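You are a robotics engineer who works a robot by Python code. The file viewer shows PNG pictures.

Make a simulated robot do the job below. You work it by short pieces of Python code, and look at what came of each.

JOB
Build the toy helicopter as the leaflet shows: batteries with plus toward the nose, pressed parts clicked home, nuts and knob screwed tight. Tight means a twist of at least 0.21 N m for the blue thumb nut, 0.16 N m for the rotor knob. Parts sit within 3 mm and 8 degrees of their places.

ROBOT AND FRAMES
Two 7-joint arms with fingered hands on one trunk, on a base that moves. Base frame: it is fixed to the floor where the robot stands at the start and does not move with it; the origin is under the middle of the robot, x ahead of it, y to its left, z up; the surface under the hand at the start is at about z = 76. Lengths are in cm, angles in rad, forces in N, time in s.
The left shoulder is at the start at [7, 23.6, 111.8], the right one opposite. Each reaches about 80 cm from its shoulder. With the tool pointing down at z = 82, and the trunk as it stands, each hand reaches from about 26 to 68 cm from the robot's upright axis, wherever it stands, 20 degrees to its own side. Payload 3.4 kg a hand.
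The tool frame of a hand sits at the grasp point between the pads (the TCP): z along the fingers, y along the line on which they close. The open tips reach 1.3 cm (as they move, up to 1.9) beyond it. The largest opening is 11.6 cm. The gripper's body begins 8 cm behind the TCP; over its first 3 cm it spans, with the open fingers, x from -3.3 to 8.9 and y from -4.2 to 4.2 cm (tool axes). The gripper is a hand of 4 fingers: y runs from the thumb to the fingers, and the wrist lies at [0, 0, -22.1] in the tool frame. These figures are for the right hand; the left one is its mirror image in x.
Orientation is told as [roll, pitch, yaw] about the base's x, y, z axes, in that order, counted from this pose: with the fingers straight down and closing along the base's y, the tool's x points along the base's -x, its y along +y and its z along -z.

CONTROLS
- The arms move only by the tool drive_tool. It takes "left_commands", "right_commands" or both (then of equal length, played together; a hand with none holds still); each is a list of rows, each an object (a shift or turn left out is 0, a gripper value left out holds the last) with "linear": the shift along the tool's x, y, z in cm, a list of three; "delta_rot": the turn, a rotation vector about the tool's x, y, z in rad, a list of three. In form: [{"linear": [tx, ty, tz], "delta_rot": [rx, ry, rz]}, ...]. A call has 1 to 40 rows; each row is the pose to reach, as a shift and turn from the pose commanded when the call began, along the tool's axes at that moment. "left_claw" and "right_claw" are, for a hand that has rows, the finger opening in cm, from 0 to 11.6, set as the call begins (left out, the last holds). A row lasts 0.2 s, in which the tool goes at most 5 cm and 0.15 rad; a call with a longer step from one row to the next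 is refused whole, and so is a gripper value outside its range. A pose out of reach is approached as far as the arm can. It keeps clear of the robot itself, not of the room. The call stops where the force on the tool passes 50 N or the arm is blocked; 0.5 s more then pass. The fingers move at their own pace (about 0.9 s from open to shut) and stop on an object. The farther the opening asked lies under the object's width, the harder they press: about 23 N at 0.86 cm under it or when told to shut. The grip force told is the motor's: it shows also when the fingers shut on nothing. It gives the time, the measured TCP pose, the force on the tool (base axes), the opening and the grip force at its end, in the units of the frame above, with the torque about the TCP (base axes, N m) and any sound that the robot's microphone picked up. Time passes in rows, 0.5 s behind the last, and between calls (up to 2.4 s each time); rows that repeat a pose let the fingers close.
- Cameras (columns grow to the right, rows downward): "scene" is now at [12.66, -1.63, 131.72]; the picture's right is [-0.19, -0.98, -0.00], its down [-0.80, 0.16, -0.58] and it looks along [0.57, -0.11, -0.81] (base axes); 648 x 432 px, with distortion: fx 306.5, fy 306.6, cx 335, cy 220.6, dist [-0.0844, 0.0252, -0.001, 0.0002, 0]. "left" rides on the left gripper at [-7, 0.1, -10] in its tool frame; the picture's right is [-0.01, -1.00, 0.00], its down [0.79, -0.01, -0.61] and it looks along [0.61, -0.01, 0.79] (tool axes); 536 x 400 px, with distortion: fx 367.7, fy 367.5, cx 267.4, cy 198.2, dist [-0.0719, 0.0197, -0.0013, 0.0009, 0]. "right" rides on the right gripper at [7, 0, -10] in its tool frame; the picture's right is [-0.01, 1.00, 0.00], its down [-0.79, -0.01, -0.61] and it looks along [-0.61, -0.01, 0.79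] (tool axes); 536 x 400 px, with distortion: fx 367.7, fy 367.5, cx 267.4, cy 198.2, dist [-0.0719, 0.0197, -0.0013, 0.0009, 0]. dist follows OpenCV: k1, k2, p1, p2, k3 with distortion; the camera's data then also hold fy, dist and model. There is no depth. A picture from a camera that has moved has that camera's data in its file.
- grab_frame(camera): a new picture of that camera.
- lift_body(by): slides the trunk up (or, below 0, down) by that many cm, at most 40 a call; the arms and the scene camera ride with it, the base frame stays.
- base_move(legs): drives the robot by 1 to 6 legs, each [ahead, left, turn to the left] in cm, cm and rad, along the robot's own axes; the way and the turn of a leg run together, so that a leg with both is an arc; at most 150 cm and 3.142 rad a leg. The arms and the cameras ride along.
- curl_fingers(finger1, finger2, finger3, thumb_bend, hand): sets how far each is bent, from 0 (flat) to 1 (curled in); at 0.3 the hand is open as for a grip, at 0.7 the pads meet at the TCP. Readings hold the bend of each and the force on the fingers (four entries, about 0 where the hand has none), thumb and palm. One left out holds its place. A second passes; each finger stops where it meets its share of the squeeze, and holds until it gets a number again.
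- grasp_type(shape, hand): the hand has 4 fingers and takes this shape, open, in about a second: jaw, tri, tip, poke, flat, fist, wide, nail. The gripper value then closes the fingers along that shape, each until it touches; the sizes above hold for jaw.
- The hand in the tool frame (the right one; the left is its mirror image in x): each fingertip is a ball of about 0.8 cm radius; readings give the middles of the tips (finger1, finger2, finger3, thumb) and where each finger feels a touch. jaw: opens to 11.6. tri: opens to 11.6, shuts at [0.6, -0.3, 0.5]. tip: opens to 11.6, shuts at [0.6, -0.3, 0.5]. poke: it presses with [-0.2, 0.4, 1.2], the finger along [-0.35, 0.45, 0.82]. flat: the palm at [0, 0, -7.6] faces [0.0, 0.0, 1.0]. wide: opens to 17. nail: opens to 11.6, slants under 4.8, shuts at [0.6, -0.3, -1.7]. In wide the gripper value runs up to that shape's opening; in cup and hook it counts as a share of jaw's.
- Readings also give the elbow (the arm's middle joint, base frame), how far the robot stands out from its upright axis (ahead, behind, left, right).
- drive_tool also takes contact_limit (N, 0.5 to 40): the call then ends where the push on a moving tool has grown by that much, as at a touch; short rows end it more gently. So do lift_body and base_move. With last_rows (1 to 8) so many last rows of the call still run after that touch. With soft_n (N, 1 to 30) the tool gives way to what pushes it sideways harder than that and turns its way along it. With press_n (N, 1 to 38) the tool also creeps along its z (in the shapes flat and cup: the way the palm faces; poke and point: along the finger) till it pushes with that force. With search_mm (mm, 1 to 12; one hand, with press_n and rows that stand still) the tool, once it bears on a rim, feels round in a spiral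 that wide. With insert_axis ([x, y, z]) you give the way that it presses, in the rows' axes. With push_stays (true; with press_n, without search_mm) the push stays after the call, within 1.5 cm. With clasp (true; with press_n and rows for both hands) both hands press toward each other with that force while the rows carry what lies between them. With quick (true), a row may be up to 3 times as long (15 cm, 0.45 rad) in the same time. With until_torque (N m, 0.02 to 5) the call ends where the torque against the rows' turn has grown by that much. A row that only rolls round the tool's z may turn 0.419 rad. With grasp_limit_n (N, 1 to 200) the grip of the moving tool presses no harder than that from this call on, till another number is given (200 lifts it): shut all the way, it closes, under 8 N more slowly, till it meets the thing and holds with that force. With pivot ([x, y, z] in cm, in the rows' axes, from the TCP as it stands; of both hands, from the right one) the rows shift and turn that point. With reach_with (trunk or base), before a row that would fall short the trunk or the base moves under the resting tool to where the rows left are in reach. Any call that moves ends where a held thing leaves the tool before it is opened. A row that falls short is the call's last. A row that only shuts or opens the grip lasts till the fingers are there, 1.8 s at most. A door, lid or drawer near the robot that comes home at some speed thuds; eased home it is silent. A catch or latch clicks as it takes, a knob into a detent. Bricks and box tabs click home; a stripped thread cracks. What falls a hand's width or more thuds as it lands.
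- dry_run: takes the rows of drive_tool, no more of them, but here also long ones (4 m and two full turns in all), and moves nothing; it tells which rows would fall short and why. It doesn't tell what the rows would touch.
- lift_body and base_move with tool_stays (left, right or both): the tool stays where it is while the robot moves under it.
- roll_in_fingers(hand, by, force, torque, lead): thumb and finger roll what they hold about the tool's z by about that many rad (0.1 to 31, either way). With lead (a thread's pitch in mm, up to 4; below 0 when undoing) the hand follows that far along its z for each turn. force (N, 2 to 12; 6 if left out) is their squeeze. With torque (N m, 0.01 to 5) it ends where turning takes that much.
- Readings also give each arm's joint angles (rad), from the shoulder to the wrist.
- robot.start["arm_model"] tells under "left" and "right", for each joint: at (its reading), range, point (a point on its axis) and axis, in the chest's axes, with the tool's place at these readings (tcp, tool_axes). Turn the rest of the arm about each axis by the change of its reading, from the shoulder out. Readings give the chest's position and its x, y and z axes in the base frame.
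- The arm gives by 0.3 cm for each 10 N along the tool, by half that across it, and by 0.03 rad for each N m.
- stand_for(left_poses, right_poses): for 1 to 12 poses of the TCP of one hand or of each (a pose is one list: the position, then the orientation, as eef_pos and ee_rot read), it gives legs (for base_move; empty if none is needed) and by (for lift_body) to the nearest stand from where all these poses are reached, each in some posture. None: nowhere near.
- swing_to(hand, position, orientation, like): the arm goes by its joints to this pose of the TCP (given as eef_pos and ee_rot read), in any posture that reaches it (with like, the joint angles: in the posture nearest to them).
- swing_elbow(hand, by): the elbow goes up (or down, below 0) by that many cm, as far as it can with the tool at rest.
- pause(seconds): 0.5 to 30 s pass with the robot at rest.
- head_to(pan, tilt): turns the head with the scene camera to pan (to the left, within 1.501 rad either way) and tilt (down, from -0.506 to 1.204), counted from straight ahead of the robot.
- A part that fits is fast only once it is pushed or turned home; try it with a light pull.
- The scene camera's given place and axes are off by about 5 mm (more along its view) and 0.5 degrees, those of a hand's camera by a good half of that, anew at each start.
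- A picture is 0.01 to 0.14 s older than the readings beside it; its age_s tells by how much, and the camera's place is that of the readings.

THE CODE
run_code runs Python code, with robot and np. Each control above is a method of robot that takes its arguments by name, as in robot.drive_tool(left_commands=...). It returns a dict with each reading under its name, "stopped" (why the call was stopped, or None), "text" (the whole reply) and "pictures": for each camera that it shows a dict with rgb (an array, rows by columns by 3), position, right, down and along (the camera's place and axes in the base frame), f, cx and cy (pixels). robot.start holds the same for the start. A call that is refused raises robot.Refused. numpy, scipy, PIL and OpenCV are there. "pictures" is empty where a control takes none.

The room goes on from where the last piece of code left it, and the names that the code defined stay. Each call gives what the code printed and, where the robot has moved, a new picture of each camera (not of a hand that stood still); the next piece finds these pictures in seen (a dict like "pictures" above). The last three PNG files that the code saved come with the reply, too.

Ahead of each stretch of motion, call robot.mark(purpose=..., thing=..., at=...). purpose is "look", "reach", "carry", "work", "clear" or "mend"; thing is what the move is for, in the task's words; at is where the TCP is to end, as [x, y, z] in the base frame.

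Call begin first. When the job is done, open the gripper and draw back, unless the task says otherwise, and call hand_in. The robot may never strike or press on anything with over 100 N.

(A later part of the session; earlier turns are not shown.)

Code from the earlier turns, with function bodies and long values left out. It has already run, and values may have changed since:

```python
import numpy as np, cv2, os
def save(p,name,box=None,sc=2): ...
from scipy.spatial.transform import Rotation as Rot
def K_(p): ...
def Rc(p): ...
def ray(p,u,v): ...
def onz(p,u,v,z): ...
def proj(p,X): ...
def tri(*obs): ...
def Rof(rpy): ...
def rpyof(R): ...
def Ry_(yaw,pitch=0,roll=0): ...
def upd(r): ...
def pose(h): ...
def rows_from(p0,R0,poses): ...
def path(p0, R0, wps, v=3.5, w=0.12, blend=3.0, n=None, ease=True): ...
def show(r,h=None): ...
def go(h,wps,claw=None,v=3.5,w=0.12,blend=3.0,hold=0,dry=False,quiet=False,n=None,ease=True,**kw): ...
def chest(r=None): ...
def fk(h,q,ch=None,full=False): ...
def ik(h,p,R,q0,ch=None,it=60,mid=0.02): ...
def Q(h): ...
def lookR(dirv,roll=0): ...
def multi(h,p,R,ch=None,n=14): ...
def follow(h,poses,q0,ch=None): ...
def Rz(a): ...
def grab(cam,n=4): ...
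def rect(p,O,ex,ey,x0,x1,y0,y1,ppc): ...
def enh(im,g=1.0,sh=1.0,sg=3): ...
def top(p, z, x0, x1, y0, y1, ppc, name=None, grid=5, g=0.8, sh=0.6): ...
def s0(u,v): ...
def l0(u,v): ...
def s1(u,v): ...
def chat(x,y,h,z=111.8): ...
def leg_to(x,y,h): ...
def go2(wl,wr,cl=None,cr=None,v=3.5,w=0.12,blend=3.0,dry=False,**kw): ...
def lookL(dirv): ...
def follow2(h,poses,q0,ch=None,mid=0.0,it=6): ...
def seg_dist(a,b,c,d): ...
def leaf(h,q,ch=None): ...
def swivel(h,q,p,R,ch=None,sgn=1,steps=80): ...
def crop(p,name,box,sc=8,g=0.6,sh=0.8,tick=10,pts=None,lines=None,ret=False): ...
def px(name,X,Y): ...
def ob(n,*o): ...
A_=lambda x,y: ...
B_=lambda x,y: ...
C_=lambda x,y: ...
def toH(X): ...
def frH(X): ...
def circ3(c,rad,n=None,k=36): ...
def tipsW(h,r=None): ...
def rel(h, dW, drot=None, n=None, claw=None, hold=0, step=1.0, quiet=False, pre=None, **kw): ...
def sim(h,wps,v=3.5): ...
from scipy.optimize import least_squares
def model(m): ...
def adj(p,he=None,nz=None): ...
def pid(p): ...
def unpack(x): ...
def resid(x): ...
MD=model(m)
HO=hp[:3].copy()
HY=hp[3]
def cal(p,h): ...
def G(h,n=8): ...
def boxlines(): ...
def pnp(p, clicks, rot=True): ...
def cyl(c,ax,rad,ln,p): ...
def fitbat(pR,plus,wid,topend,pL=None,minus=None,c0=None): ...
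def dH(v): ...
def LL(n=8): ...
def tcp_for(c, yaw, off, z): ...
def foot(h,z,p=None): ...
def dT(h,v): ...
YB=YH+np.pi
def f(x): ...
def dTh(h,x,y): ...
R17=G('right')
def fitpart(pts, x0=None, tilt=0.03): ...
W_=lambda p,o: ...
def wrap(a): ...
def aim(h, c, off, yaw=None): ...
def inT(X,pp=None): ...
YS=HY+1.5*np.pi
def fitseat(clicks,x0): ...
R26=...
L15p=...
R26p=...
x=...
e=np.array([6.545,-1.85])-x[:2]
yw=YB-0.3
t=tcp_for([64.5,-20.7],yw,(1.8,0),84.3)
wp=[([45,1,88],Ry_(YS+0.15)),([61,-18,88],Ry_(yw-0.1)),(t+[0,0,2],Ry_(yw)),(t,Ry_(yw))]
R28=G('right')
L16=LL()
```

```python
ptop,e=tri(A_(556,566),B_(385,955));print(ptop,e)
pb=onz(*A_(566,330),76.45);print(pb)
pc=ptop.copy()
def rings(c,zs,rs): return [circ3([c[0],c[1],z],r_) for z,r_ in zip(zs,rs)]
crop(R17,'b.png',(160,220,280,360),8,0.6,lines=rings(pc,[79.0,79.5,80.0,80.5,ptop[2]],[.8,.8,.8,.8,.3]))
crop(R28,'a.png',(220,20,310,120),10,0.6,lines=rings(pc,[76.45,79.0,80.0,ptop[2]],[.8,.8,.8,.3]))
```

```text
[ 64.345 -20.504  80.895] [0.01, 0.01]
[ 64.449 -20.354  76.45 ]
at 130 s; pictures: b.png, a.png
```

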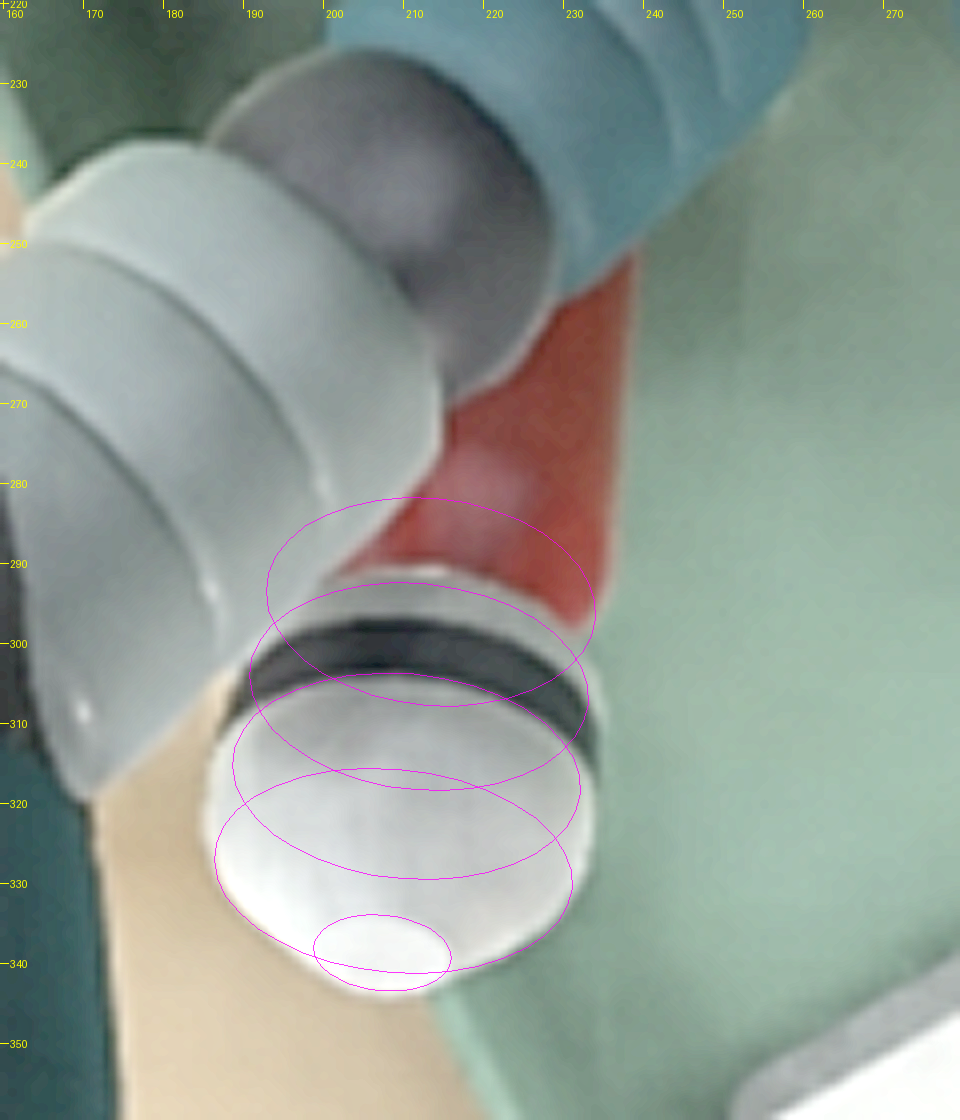

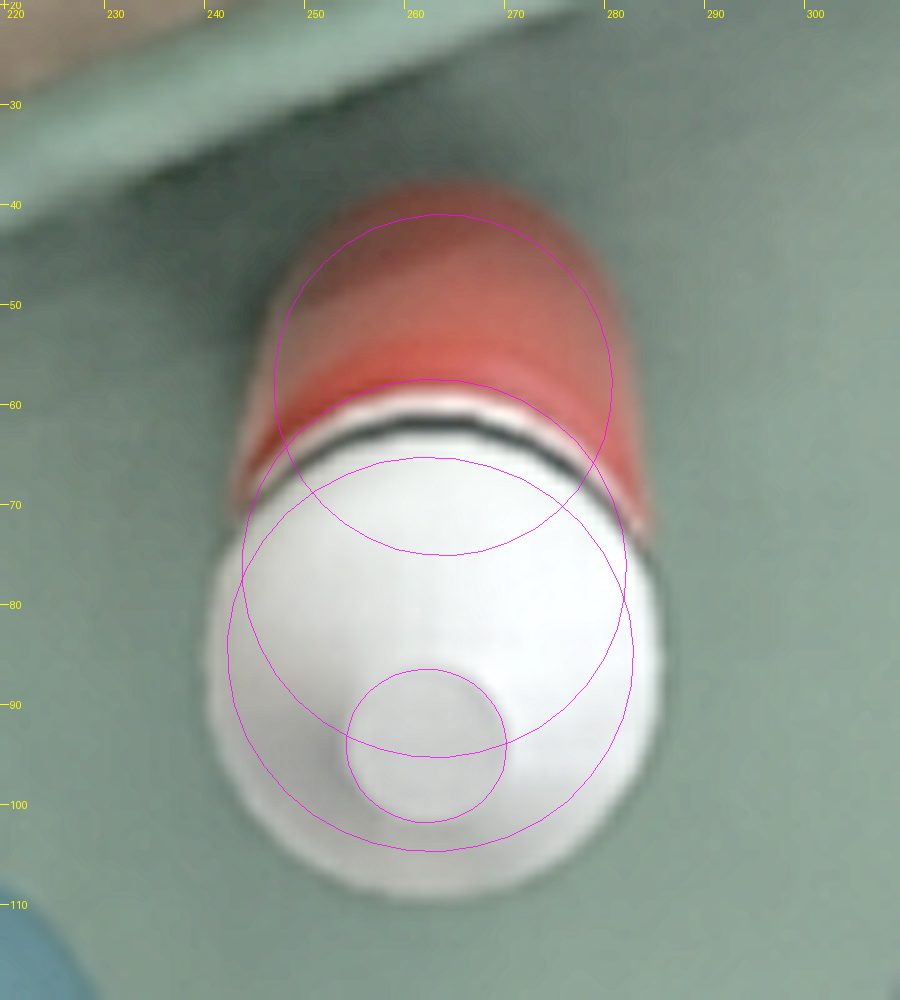

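```python
def toolray(p,u,v,zt):
    tp,tR=p['tool'];o,d=ray(p,u,v);o=tR.T@(o-tp);d=tR.T@d;return o+d*(zt-o[2])/d[2]
NEAR=toolray(R28,270.3,127,0.42);FAR=toolray(R28,270.3,217.5,0.42);print(NEAR,FAR)
c=(ptop+[pb[0],pb[1],ptop[2]]*np.ones(3))/2
c=ptop+np.array([0.03,0.05,0])
d_,dy=aim('right',c,NEAR[:2])
dz=80.27-pose('right')[0][2]
r=rel('right',d_+[0,0,dz],pre=d_+[0,0,-1.3],step=0.7,contact_limit=3)
if not r['stopped']:
    robot.mark(purpose="work", thing="pinch the red pilot", at=[float(x) for x in r['right_eef_pos']])
    r=rel('right',[0,0,0],n=1,claw=0.0,grasp_limit_n=10);print(r['right_touch'])
R29=G('right');crop(R29,'a.png',(200,30,350,190),7,0.6)
```

```text
[ 2.037 -0.023  0.42 ] [-1.642 -0.038  0.42 ]
aim [-0.257  0.17   0.   ] 0
right pos [63.3, -22.15, 80.28] rot [-0.007, -0.007, -2.141] F [0.0, -0.1, 0.5] T [0.01, -0.02, 0.01] w 2.6 gf 0.1
  t 132.2 stopped: None ["right joints allow a turn about the tool's z of: [4.538, -1.571]"]
  tips [[1.88, 1.97, 0.39], [-1.9, 1.94, 0.43], [-1.89, -1.97, 0.53], [1.84, -2.01, 0.5]] ff [0.1, 0.1, 0.1, 0.0, 0.0, 0.0]
right pos [63.33, -22.18, 80.28] rot [-0.005, -0.005, -2.142] F [0.0, 0.1, 0.0] T [0.0, 0.01, 0.01] w 1.2 gf 0.2
  t 133.4 stopped: None ["right joints allow a turn about the tool's z of: [4.538, -1.571]"]
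  tips [[1.91, 1.73, 0.48], [-1.86, 0.86, 0.39], [-1.95, -0.52, 0.51], [1.91, -1.66, 0.48]] ff [0.0, 0.0, 0.1, 0.1, 0.0, 0.0]
Traceback (most recent call last):
  File "code73", line 12, in <module>
    r=rel('right',[0,0,0],n=1,claw=0.0,grasp_limit_n=10);print(r['right_touch'])
                                                               ~^^^^^^^^^^^^^^^
KeyError: 'right_touch'
at 134 s; pictures: scene, right
```

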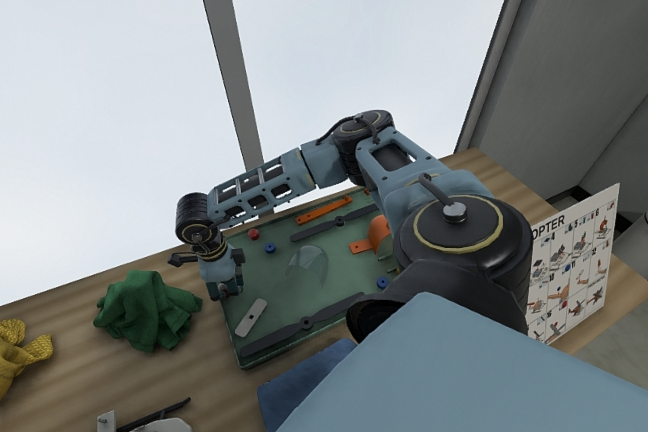

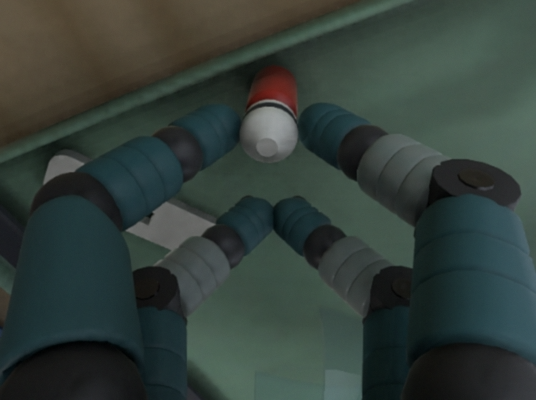

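```python
r=upd(robot.pause(seconds=0.5));show(r,'right');print(r['right_fingertips'],r['right_finger forces'],r.get('right_touch'))
R29=G('right');crop(R29,'a.png',(200,40,350,190),7,0.6)
```

```text
right pos [63.33, -22.18, 80.28] rot [-0.005, -0.005, -2.142] F [-0.1, 0.4, 0.5] T [0.03, 0.01, 0.01] w 0.95 gf 10.3
  t 134.2 stopped: None []
[[1.92, 1.34, 0.38], [-1.91, 0.67, 0.39], [-1.89, -0.36, 0.36], [1.92, -1.35, 0.36]] [6.2, 0.1, 0.1, 0.0, 6.7, 0.0] [[1.82, 0.7, 0.17], None, None, [1.83, -0.92, 0.41]]
at 134 s; pictures: scene, a.png
```

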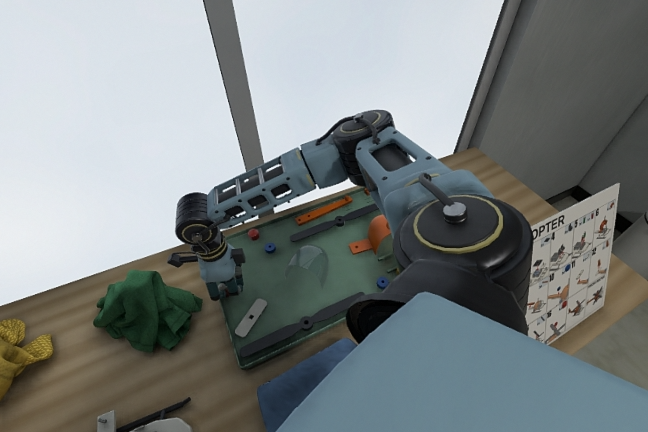

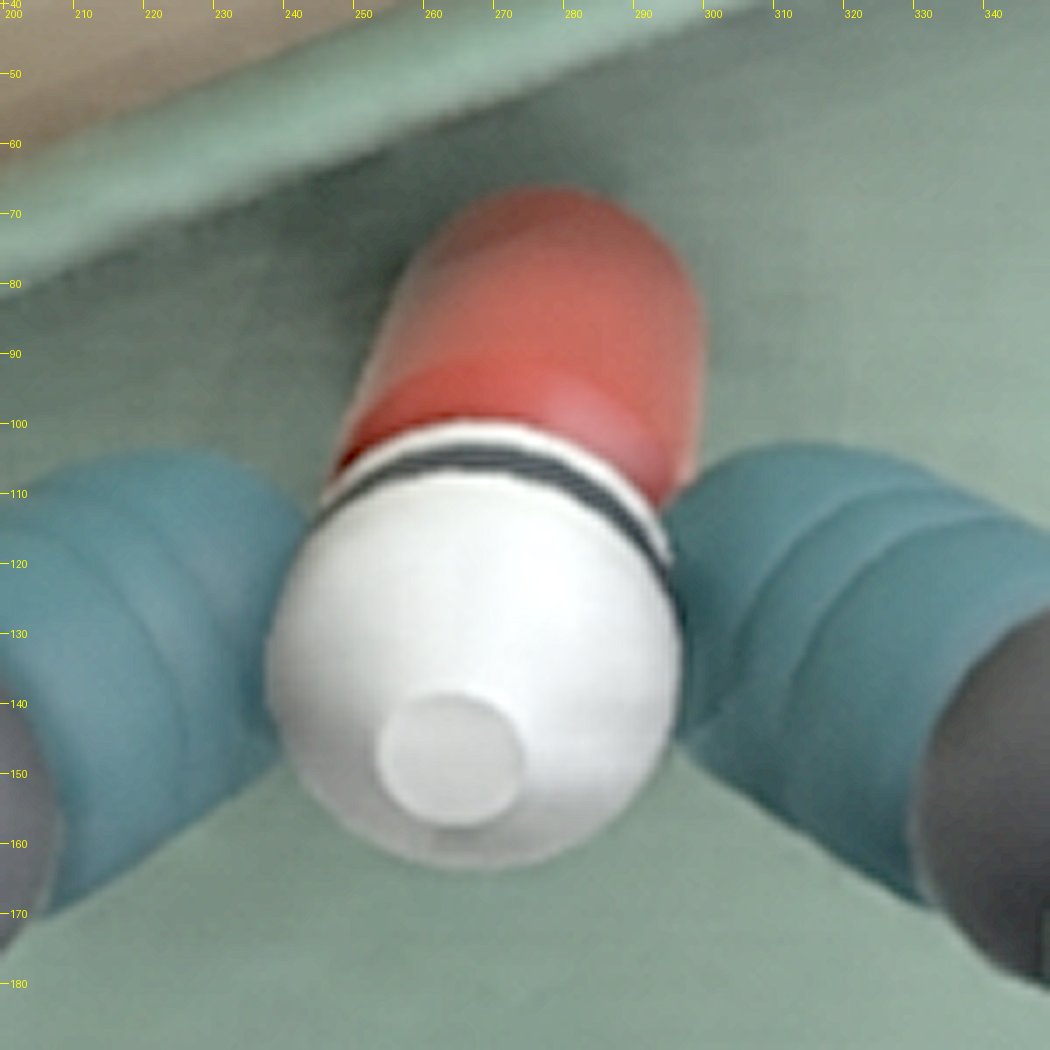

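```python
t=tcp_for(frH([6.8,-1.85,0]),YB,(2.0,0.25),HO[2]+6.8)
p0=pose('right')[0]
wp=[(p0+[0,0,6],Ry_(4.14)),([52,-7,90],Ry_(4.3)),(t+[0.5,-2,3],Ry_(YB)),(t,Ry_(YB))]
robot.mark(purpose="carry", thing="red pilot", at=[float(x) for x in t])
r=go('right',wp);print(r['right_fingertips'],r['right_finger forces'],r.get('right_touch'))
R30=G('right');L17=LL()
def seatlines():
    L=[]
    for y in (-1.85,1.85): L+=[circ3(frH([6.8,y,1.55]),0.93),circ3(frH([6.8,y,1.55]),1.15),frH([[5.14,y-1.15,3.43],[5.14,y+1.15,3.43],[5.48,y+1.15,3.43],[5.48,y-1.15,3.43],[5.14,y-1.15,3.43]])]
    return L
crop(R30,'a.png',(190,0,410,200),6,0.55,lines=boxlines()+seatlines());crop(L17,'b.png',(170,150,310,280),9,0.5,lines=boxlines()+seatlines())
```

```text
right pos [40.96, 2.24, 86.22] rot [-0.001, 0.003, -1.84] F [0.4, -0.2, -0.7] T [0.01, -0.01, -0.03] w 0.94 gf 10.5
  t 138.1 stopped: None ["right joints allow a turn about the tool's z of: [4.189, -2.094]"]
[[1.9, 1.36, 0.4], [-1.91, 0.67, 0.39], [-1.89, -0.36, 0.36], [1.92, -1.35, 0.36]] [7.6, 0.0, 0.0, 0.1, 7.7, 0.0] [[1.88, 0.84, 0.24], None, None, [1.86, -0.85, 0.31]]
at 138 s; pictures: scene, right, a.png, b.png
```

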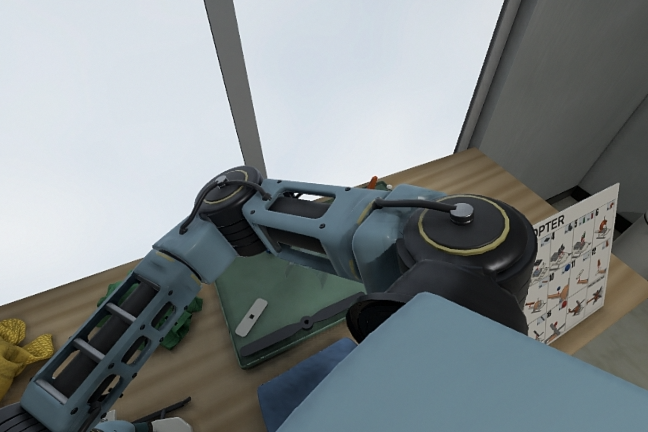

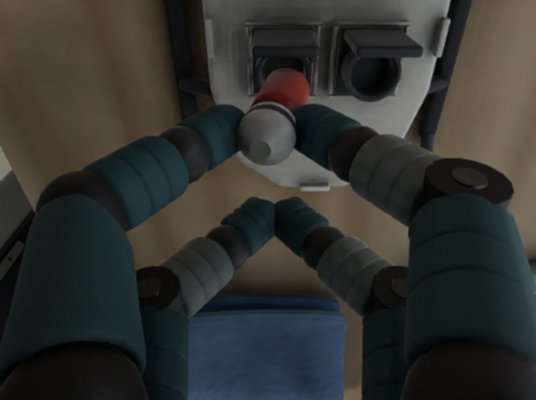

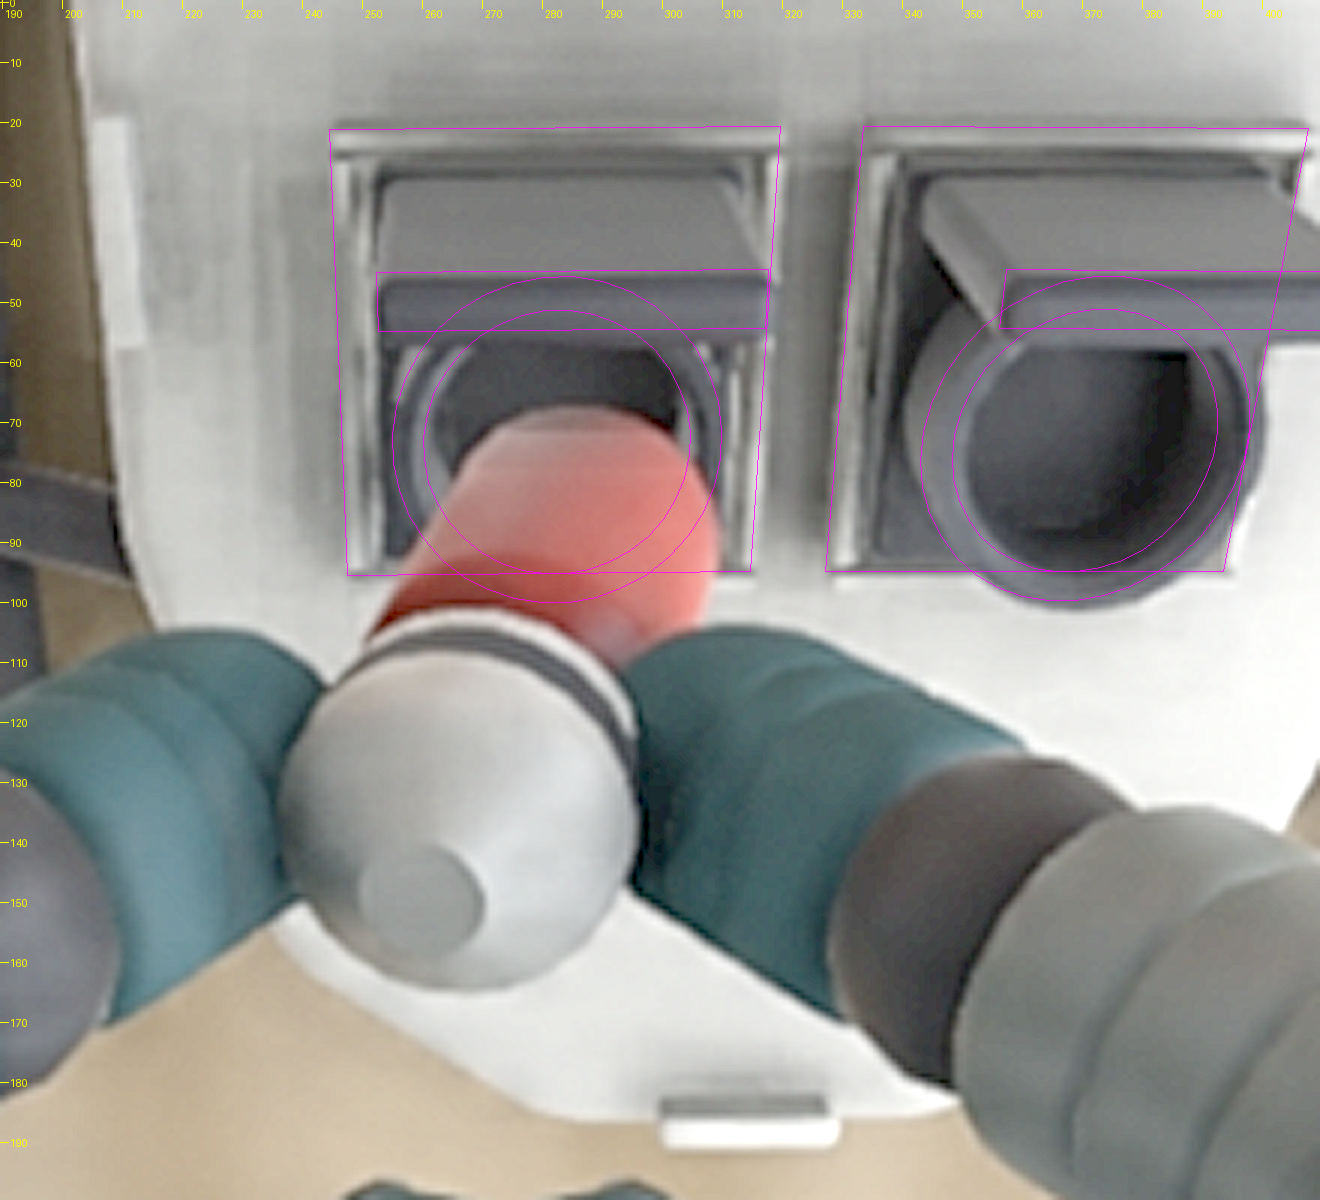

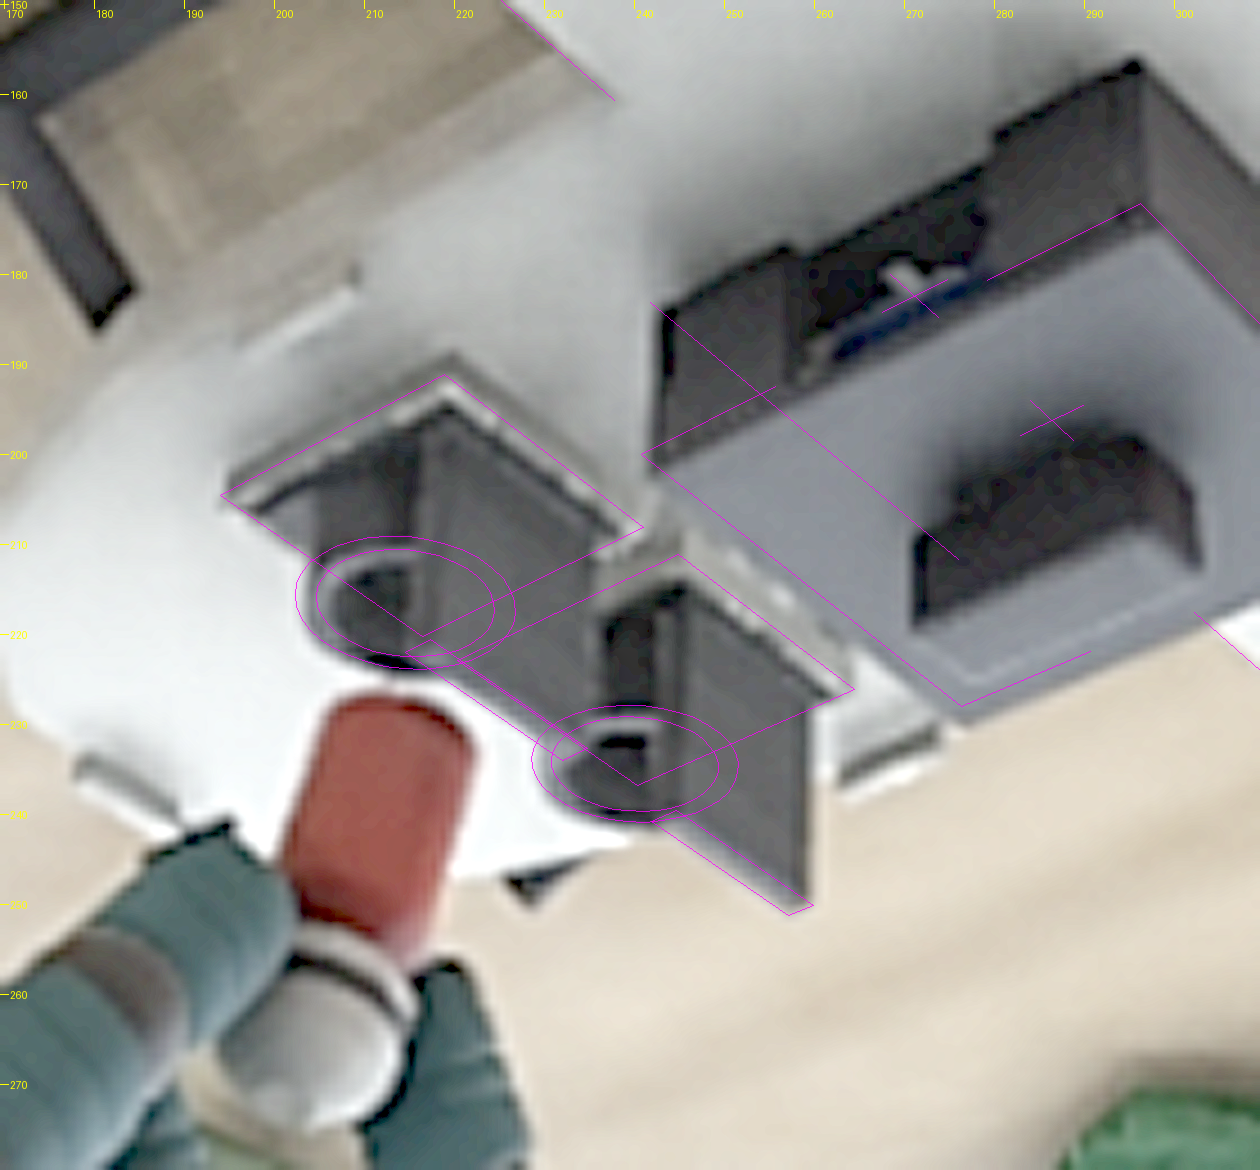

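```python
R30p=pnp(R30,[('sR_rearout',A_(331,134)),('sR_rearin',A_(782,131)),('sL_rearin',A_(865,131)),('sL_frontin',A_(826,583)),('sR_frontin',A_(752,583)),('tabN',A_(751,1132)),([5.14,-3.0,3.43],A_(377,283)),([5.14,-0.7,3.43],A_(772,280))])
L17p=pnp(L17,[('box_bot_rearR',B_(1136,56)),('box_bot_frontR',B_(660,312)),([2.89,2.63,2.2],B_(963,726)),([2.89,-2.63,2.2],B_(652,473)),([4.93,-3.41,0],B_(454,349)),([8.16,-3.41,0],B_(226,476))])
def hull_dist(p,X,uv):
    pts=proj(p,X).astype(np.float32);h=cv2.convexHull(pts);return cv2.pointPolygonTest(h,(float(uv[0]),float(uv[1])),True)
def fitpilot(sil,tops,x0):
    # x: base centre in H, tilt about H x and y
    def geo(x):
        ax=Rz(HY)@Rot.from_euler('xy',x[3:5]).apply([0,0,1.]);b=frH(x[:3])
        return b,ax,np.vstack([circ3(b+ax*0.05,0.84,ax,90),circ3(b+ax*2.3,0.84,ax,90)])
    def f(x):
        b,ax,X=geo(x)
        return np.r_[[hull_dist(o[0],X,o[1:]) for o in sil],np.concatenate([proj(o[0],b+ax*hh)-o[1:] for hh,o in tops])]
    s_=least_squares(f,np.r_[x0,0,0],diff_step=None,x_scale=[1,1,1,.2,.2],jac='3-point',method='trf') if 0 else least_squares(lambda z:f(np.r_[x0,0,0]+(z-1)),np.ones(5),diff_step=3e-3)
    x=np.r_[x0,0,0]+(s_.x-1);b,ax,X=geo(x);print('base',x[:3],'tilt',x[3:],s_.fun.round(1));return b,ax
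sil=[W_(R30p,A_(*u)) for u in [(575,405),(490,430),(420,550),(675,447),(720,550),(706,615)]]+[W_(L17p,B_(*u)) for u in [(390,692),(328,710),(300,795),(474,750),(455,830),(445,710)]]
b,ax=fitpilot(sil,[(4.45,W_(R30p,A_(421,898))),(3.6,W_(L17p,B_(313,1040)))],[6.8,-1.7,3.1])
crop(R30p,'a.png',(220,30,340,180),7,0.55,lines=seatlines()+cyl(b+ax*1.2,ax,.84,2.4,R30p)+[circ3(b+ax*4.45,.3,ax)]);crop(L17p,'b.png',(180,195,260,280),12,0.5,lines=seatlines()+cyl(b+ax*1.2,ax,.84,2.4,L17p)+[circ3(b+ax*4.45,.3,ax)])
```

```text
pnp [ 0.01   0.027 -0.116 -0.     0.    -0.002] rms px 0.37
pnp [-0.109 -0.002 -0.01   0.001 -0.     0.001] rms px 0.43
base [ 6.724 -1.759  3.33 ] tilt [0.215 0.029] [-0.2 -1.1  0.3  0.1 -0.6 -1.  -0.5 -1.  -0.2  0.8  1.5 -0.3  0.3  0.1 -0.5 -1.3]
at 138 s; pictures: a.png, b.png
```

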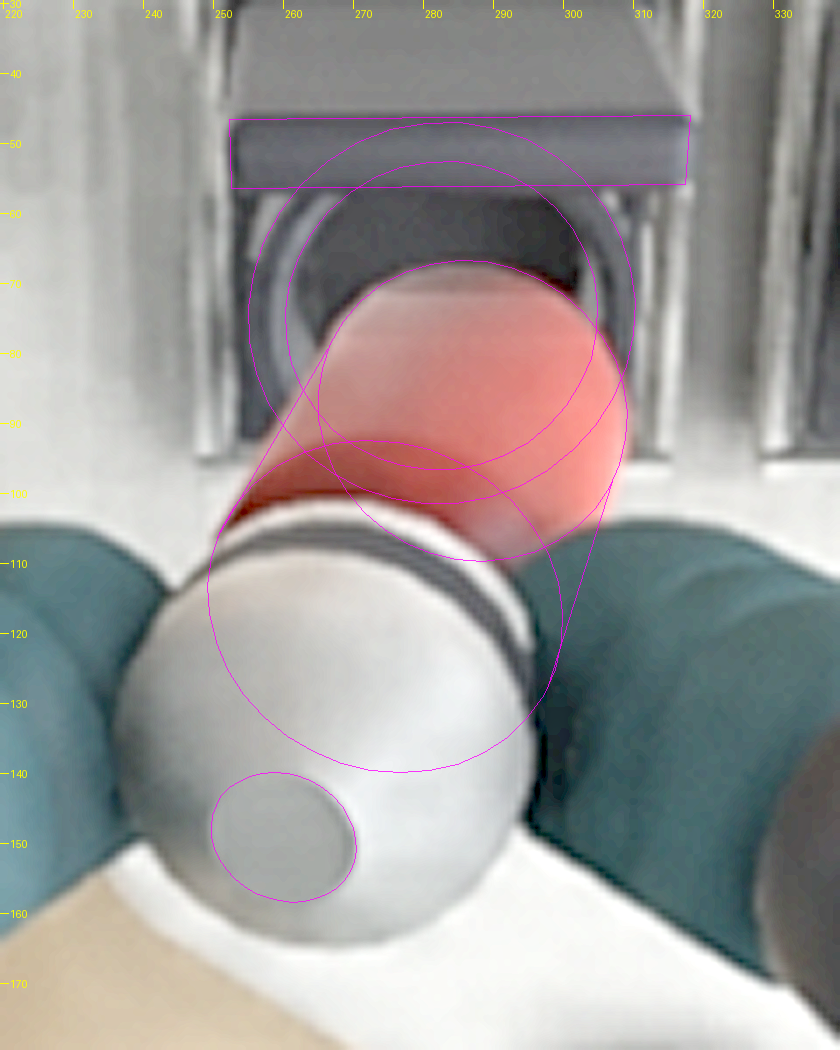

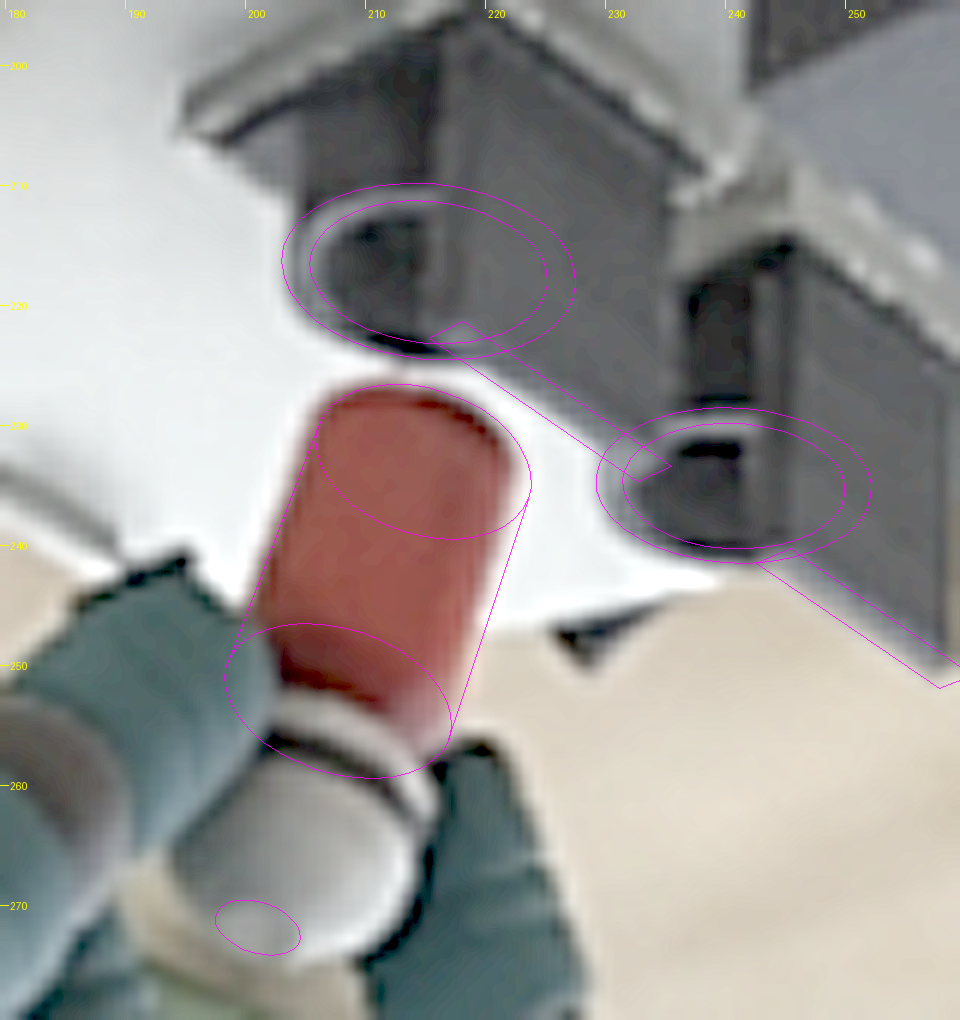

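```python
def move_part(h,piv,target,rotv,n=None,pshift=np.zeros(3),**kw):
    # turn the hand by rotv (base axes) about the point piv and bring that point to target
    p,R=pose(h);p=p+pshift
    n=n or max(2,int(np.ceil(max(np.linalg.norm(np.array(target)-piv)/1.0,np.linalg.norm(rotv)/0.06))))
    ps=[]
    for k in range(1,n+1):
        s_=k/n;Rk=Rot.from_rotvec(np.array(rotv)*s_).as_matrix();ps.append((piv+(np.array(target)-piv)*s_+Rk@(p-piv),Rk@R))
    r=upd(robot.drive_tool(**{h+'_commands':rows_from(p,R,ps)},**kw));show(r,h);return r
rv=np.cross(ax,[0,0,1.]);rv=rv/np.linalg.norm(rv)*np.arccos(ax[2])
r=move_part('right',b,frH([6.78,-1.85,2.05]),rv,pshift=R30p['position']-R30['position'])
R31=G('right');L18=LL()
crop(R31,'a.png',(190,0,410,200),6,0.55,lines=boxlines()+seatlines());crop(L18,'b.png',(170,150,310,280),9,0.5,lines=boxlines())
```

```text
right pos [41.63, 2.04, 84.98] rot [-0.211, -0.021, -1.838] F [0.1, -0.7, 0.0] T [-0.01, -0.04, 0.0] w 0.94 gf 10.1
  t 139.4 stopped: None ["right joints allow a turn about the tool's z of: [4.363, -1.92]"]
at 139 s; pictures: scene, right, a.png, b.png
```

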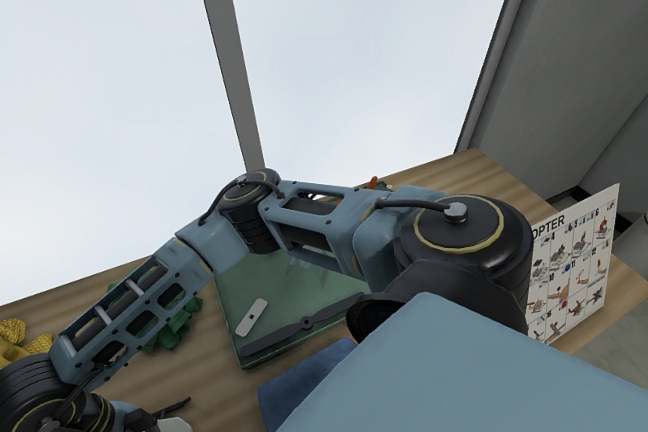

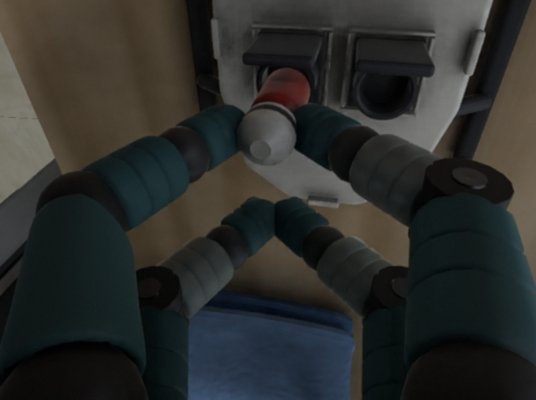

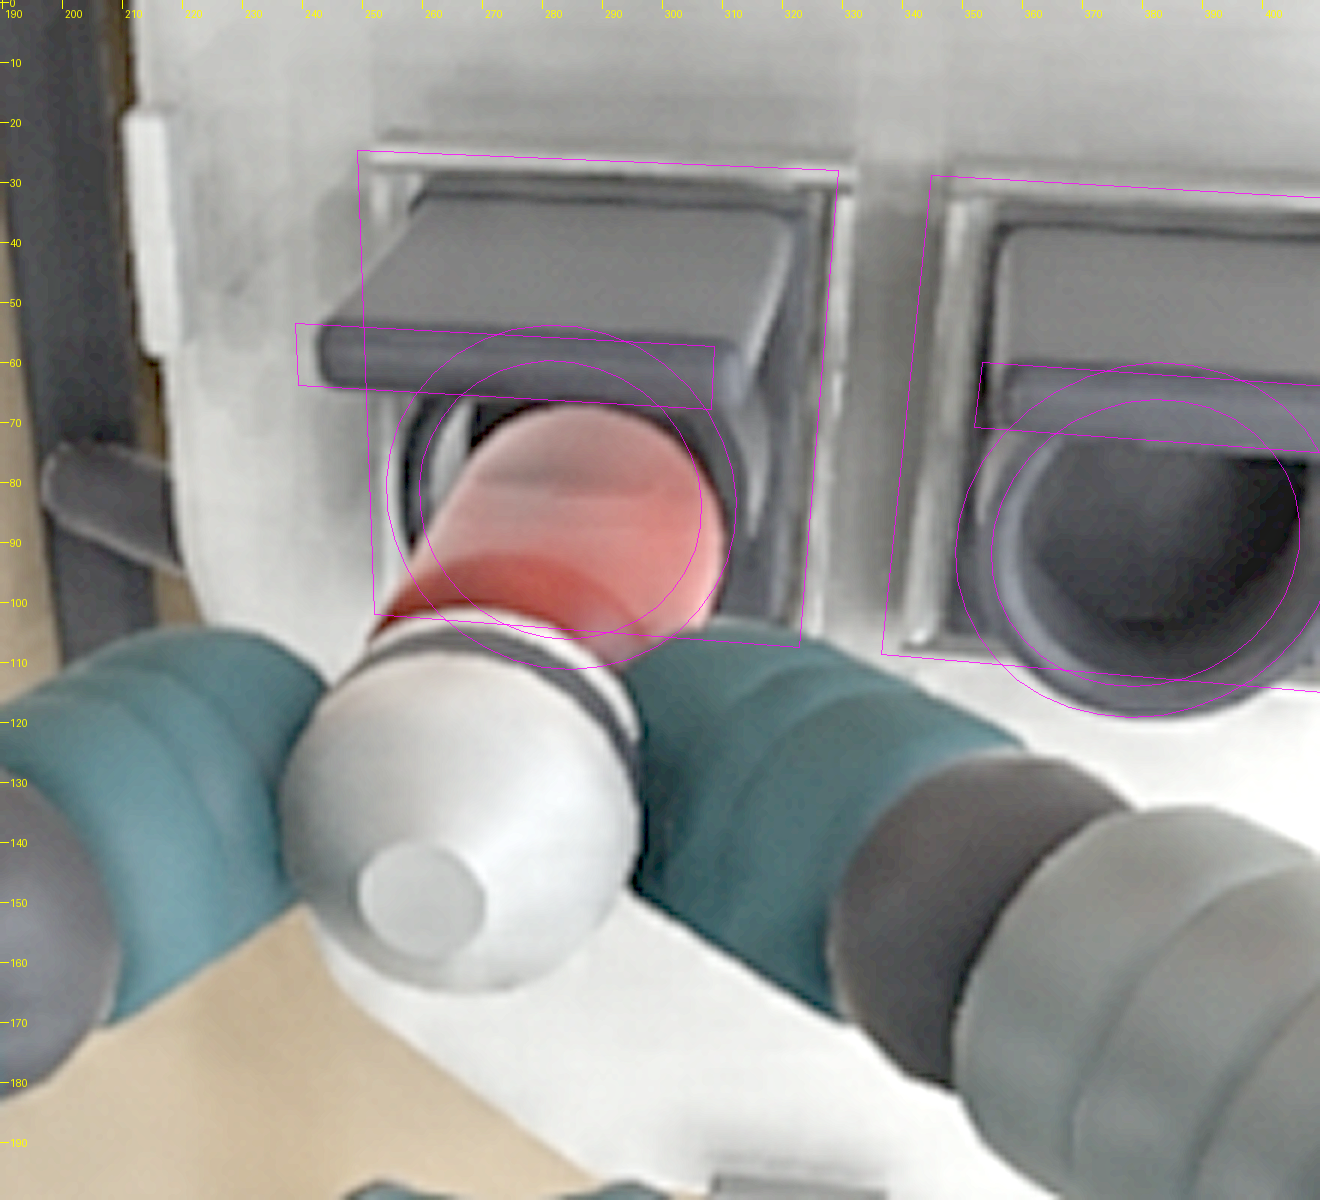

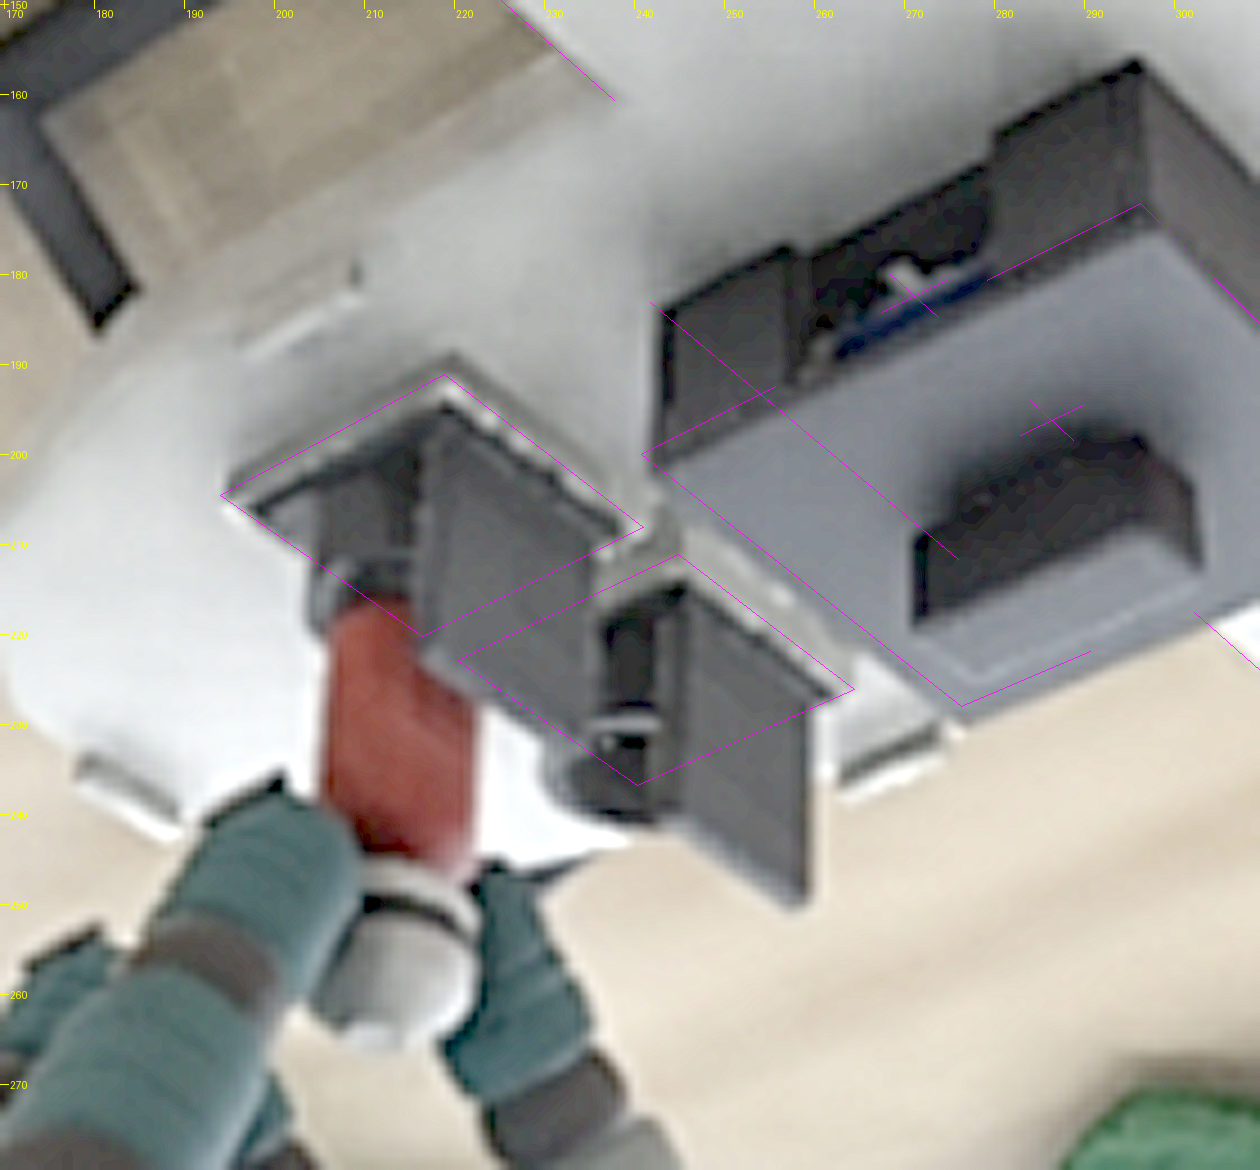

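```python
def carried(p_old,p_new,X):
    # a point that rides with the camera
    return p_new['position']+Rc(p_new)@(Rc(p_old).T@(np.array(X)-p_old['position']))
R31p=pnp(R31,[('sR_rearout',A_(371,150)),('sR_rearin',A_(856,171)),('sL_rearin',A_(947,177)),('sL_frontin',A_(897,654)),('tabR',A_(150,233)),([5.14,-3.0,3.43],A_(317,324)),([5.14,-0.7,3.43],A_(728,347)),([5.14,0.7,3.43],A_(1000,365))])
b2=carried(R30p,R31p,b);t2=carried(R30p,R31p,b+ax);print(toH(b2),toH(t2)-toH(b2))
e=np.array([6.79,-1.85])-toH(b2)[:2];print(e)
robot.mark(purpose="work", thing="press the red pilot into the right seat", at=[float(v) for v in pose('right')[0]+[0,0,-1.65]])
d_=dH([e[0],e[1],0])
r=rel('right',d_+[0,0,-(toH(b2)[2]-0.42)-0.35],pre=d_+[0,0,-0.1],step=0.14,contact_limit=9)
print(toH(r['right_eef_pos']),r.get('right_touch'))
R32=G('right',4);L19=LL();crop(R32,'a.png',(200,0,400,200),5,0.55);crop(L19,'b.png',(170,150,310,280),7,0.5,lines=boxlines())
```

```text
pnp [-0.113  0.045 -0.032 -0.001  0.001  0.007] rms px 0.7
[ 6.796 -1.676  2.091] [ 0.004 -0.002  1.   ]
[-0.006 -0.174]
right pos [41.45, 2.11, 83.64] rot [-0.21, -0.015, -1.835] F [0.4, -0.3, 2.1] T [0.09, -0.05, 0.0] w 0.95 gf 9.7
  t 143.2 stopped: stopped in row 16 (right hand): the force on the tool changed by as much as was asked; the commanded pose now lies on the row's line, as far along as the tool got ["right joints allow a turn about the tool's z of: [4.189, -1.92]", "stopped in row 16 (right hand): the force on the tool changed by as much as was asked; the commanded pose now lies on the row's line, as far along as the tool got"]
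  tips [[1.92, 1.21, 0.47], [-1.91, 0.67, 0.39], [-1.89, -0.36, 0.36], [1.92, -1.35, 0.36]] ff [10.3, 0.0, 0.1, 0.1, 8.4, 0.0]
[ 8.756 -1.799  4.257] [[1.92, 0.98, 0.44], None, None, [1.77, -0.7, 0.31]]
at 143 s; pictures: scene, right, a.png, b.png
```

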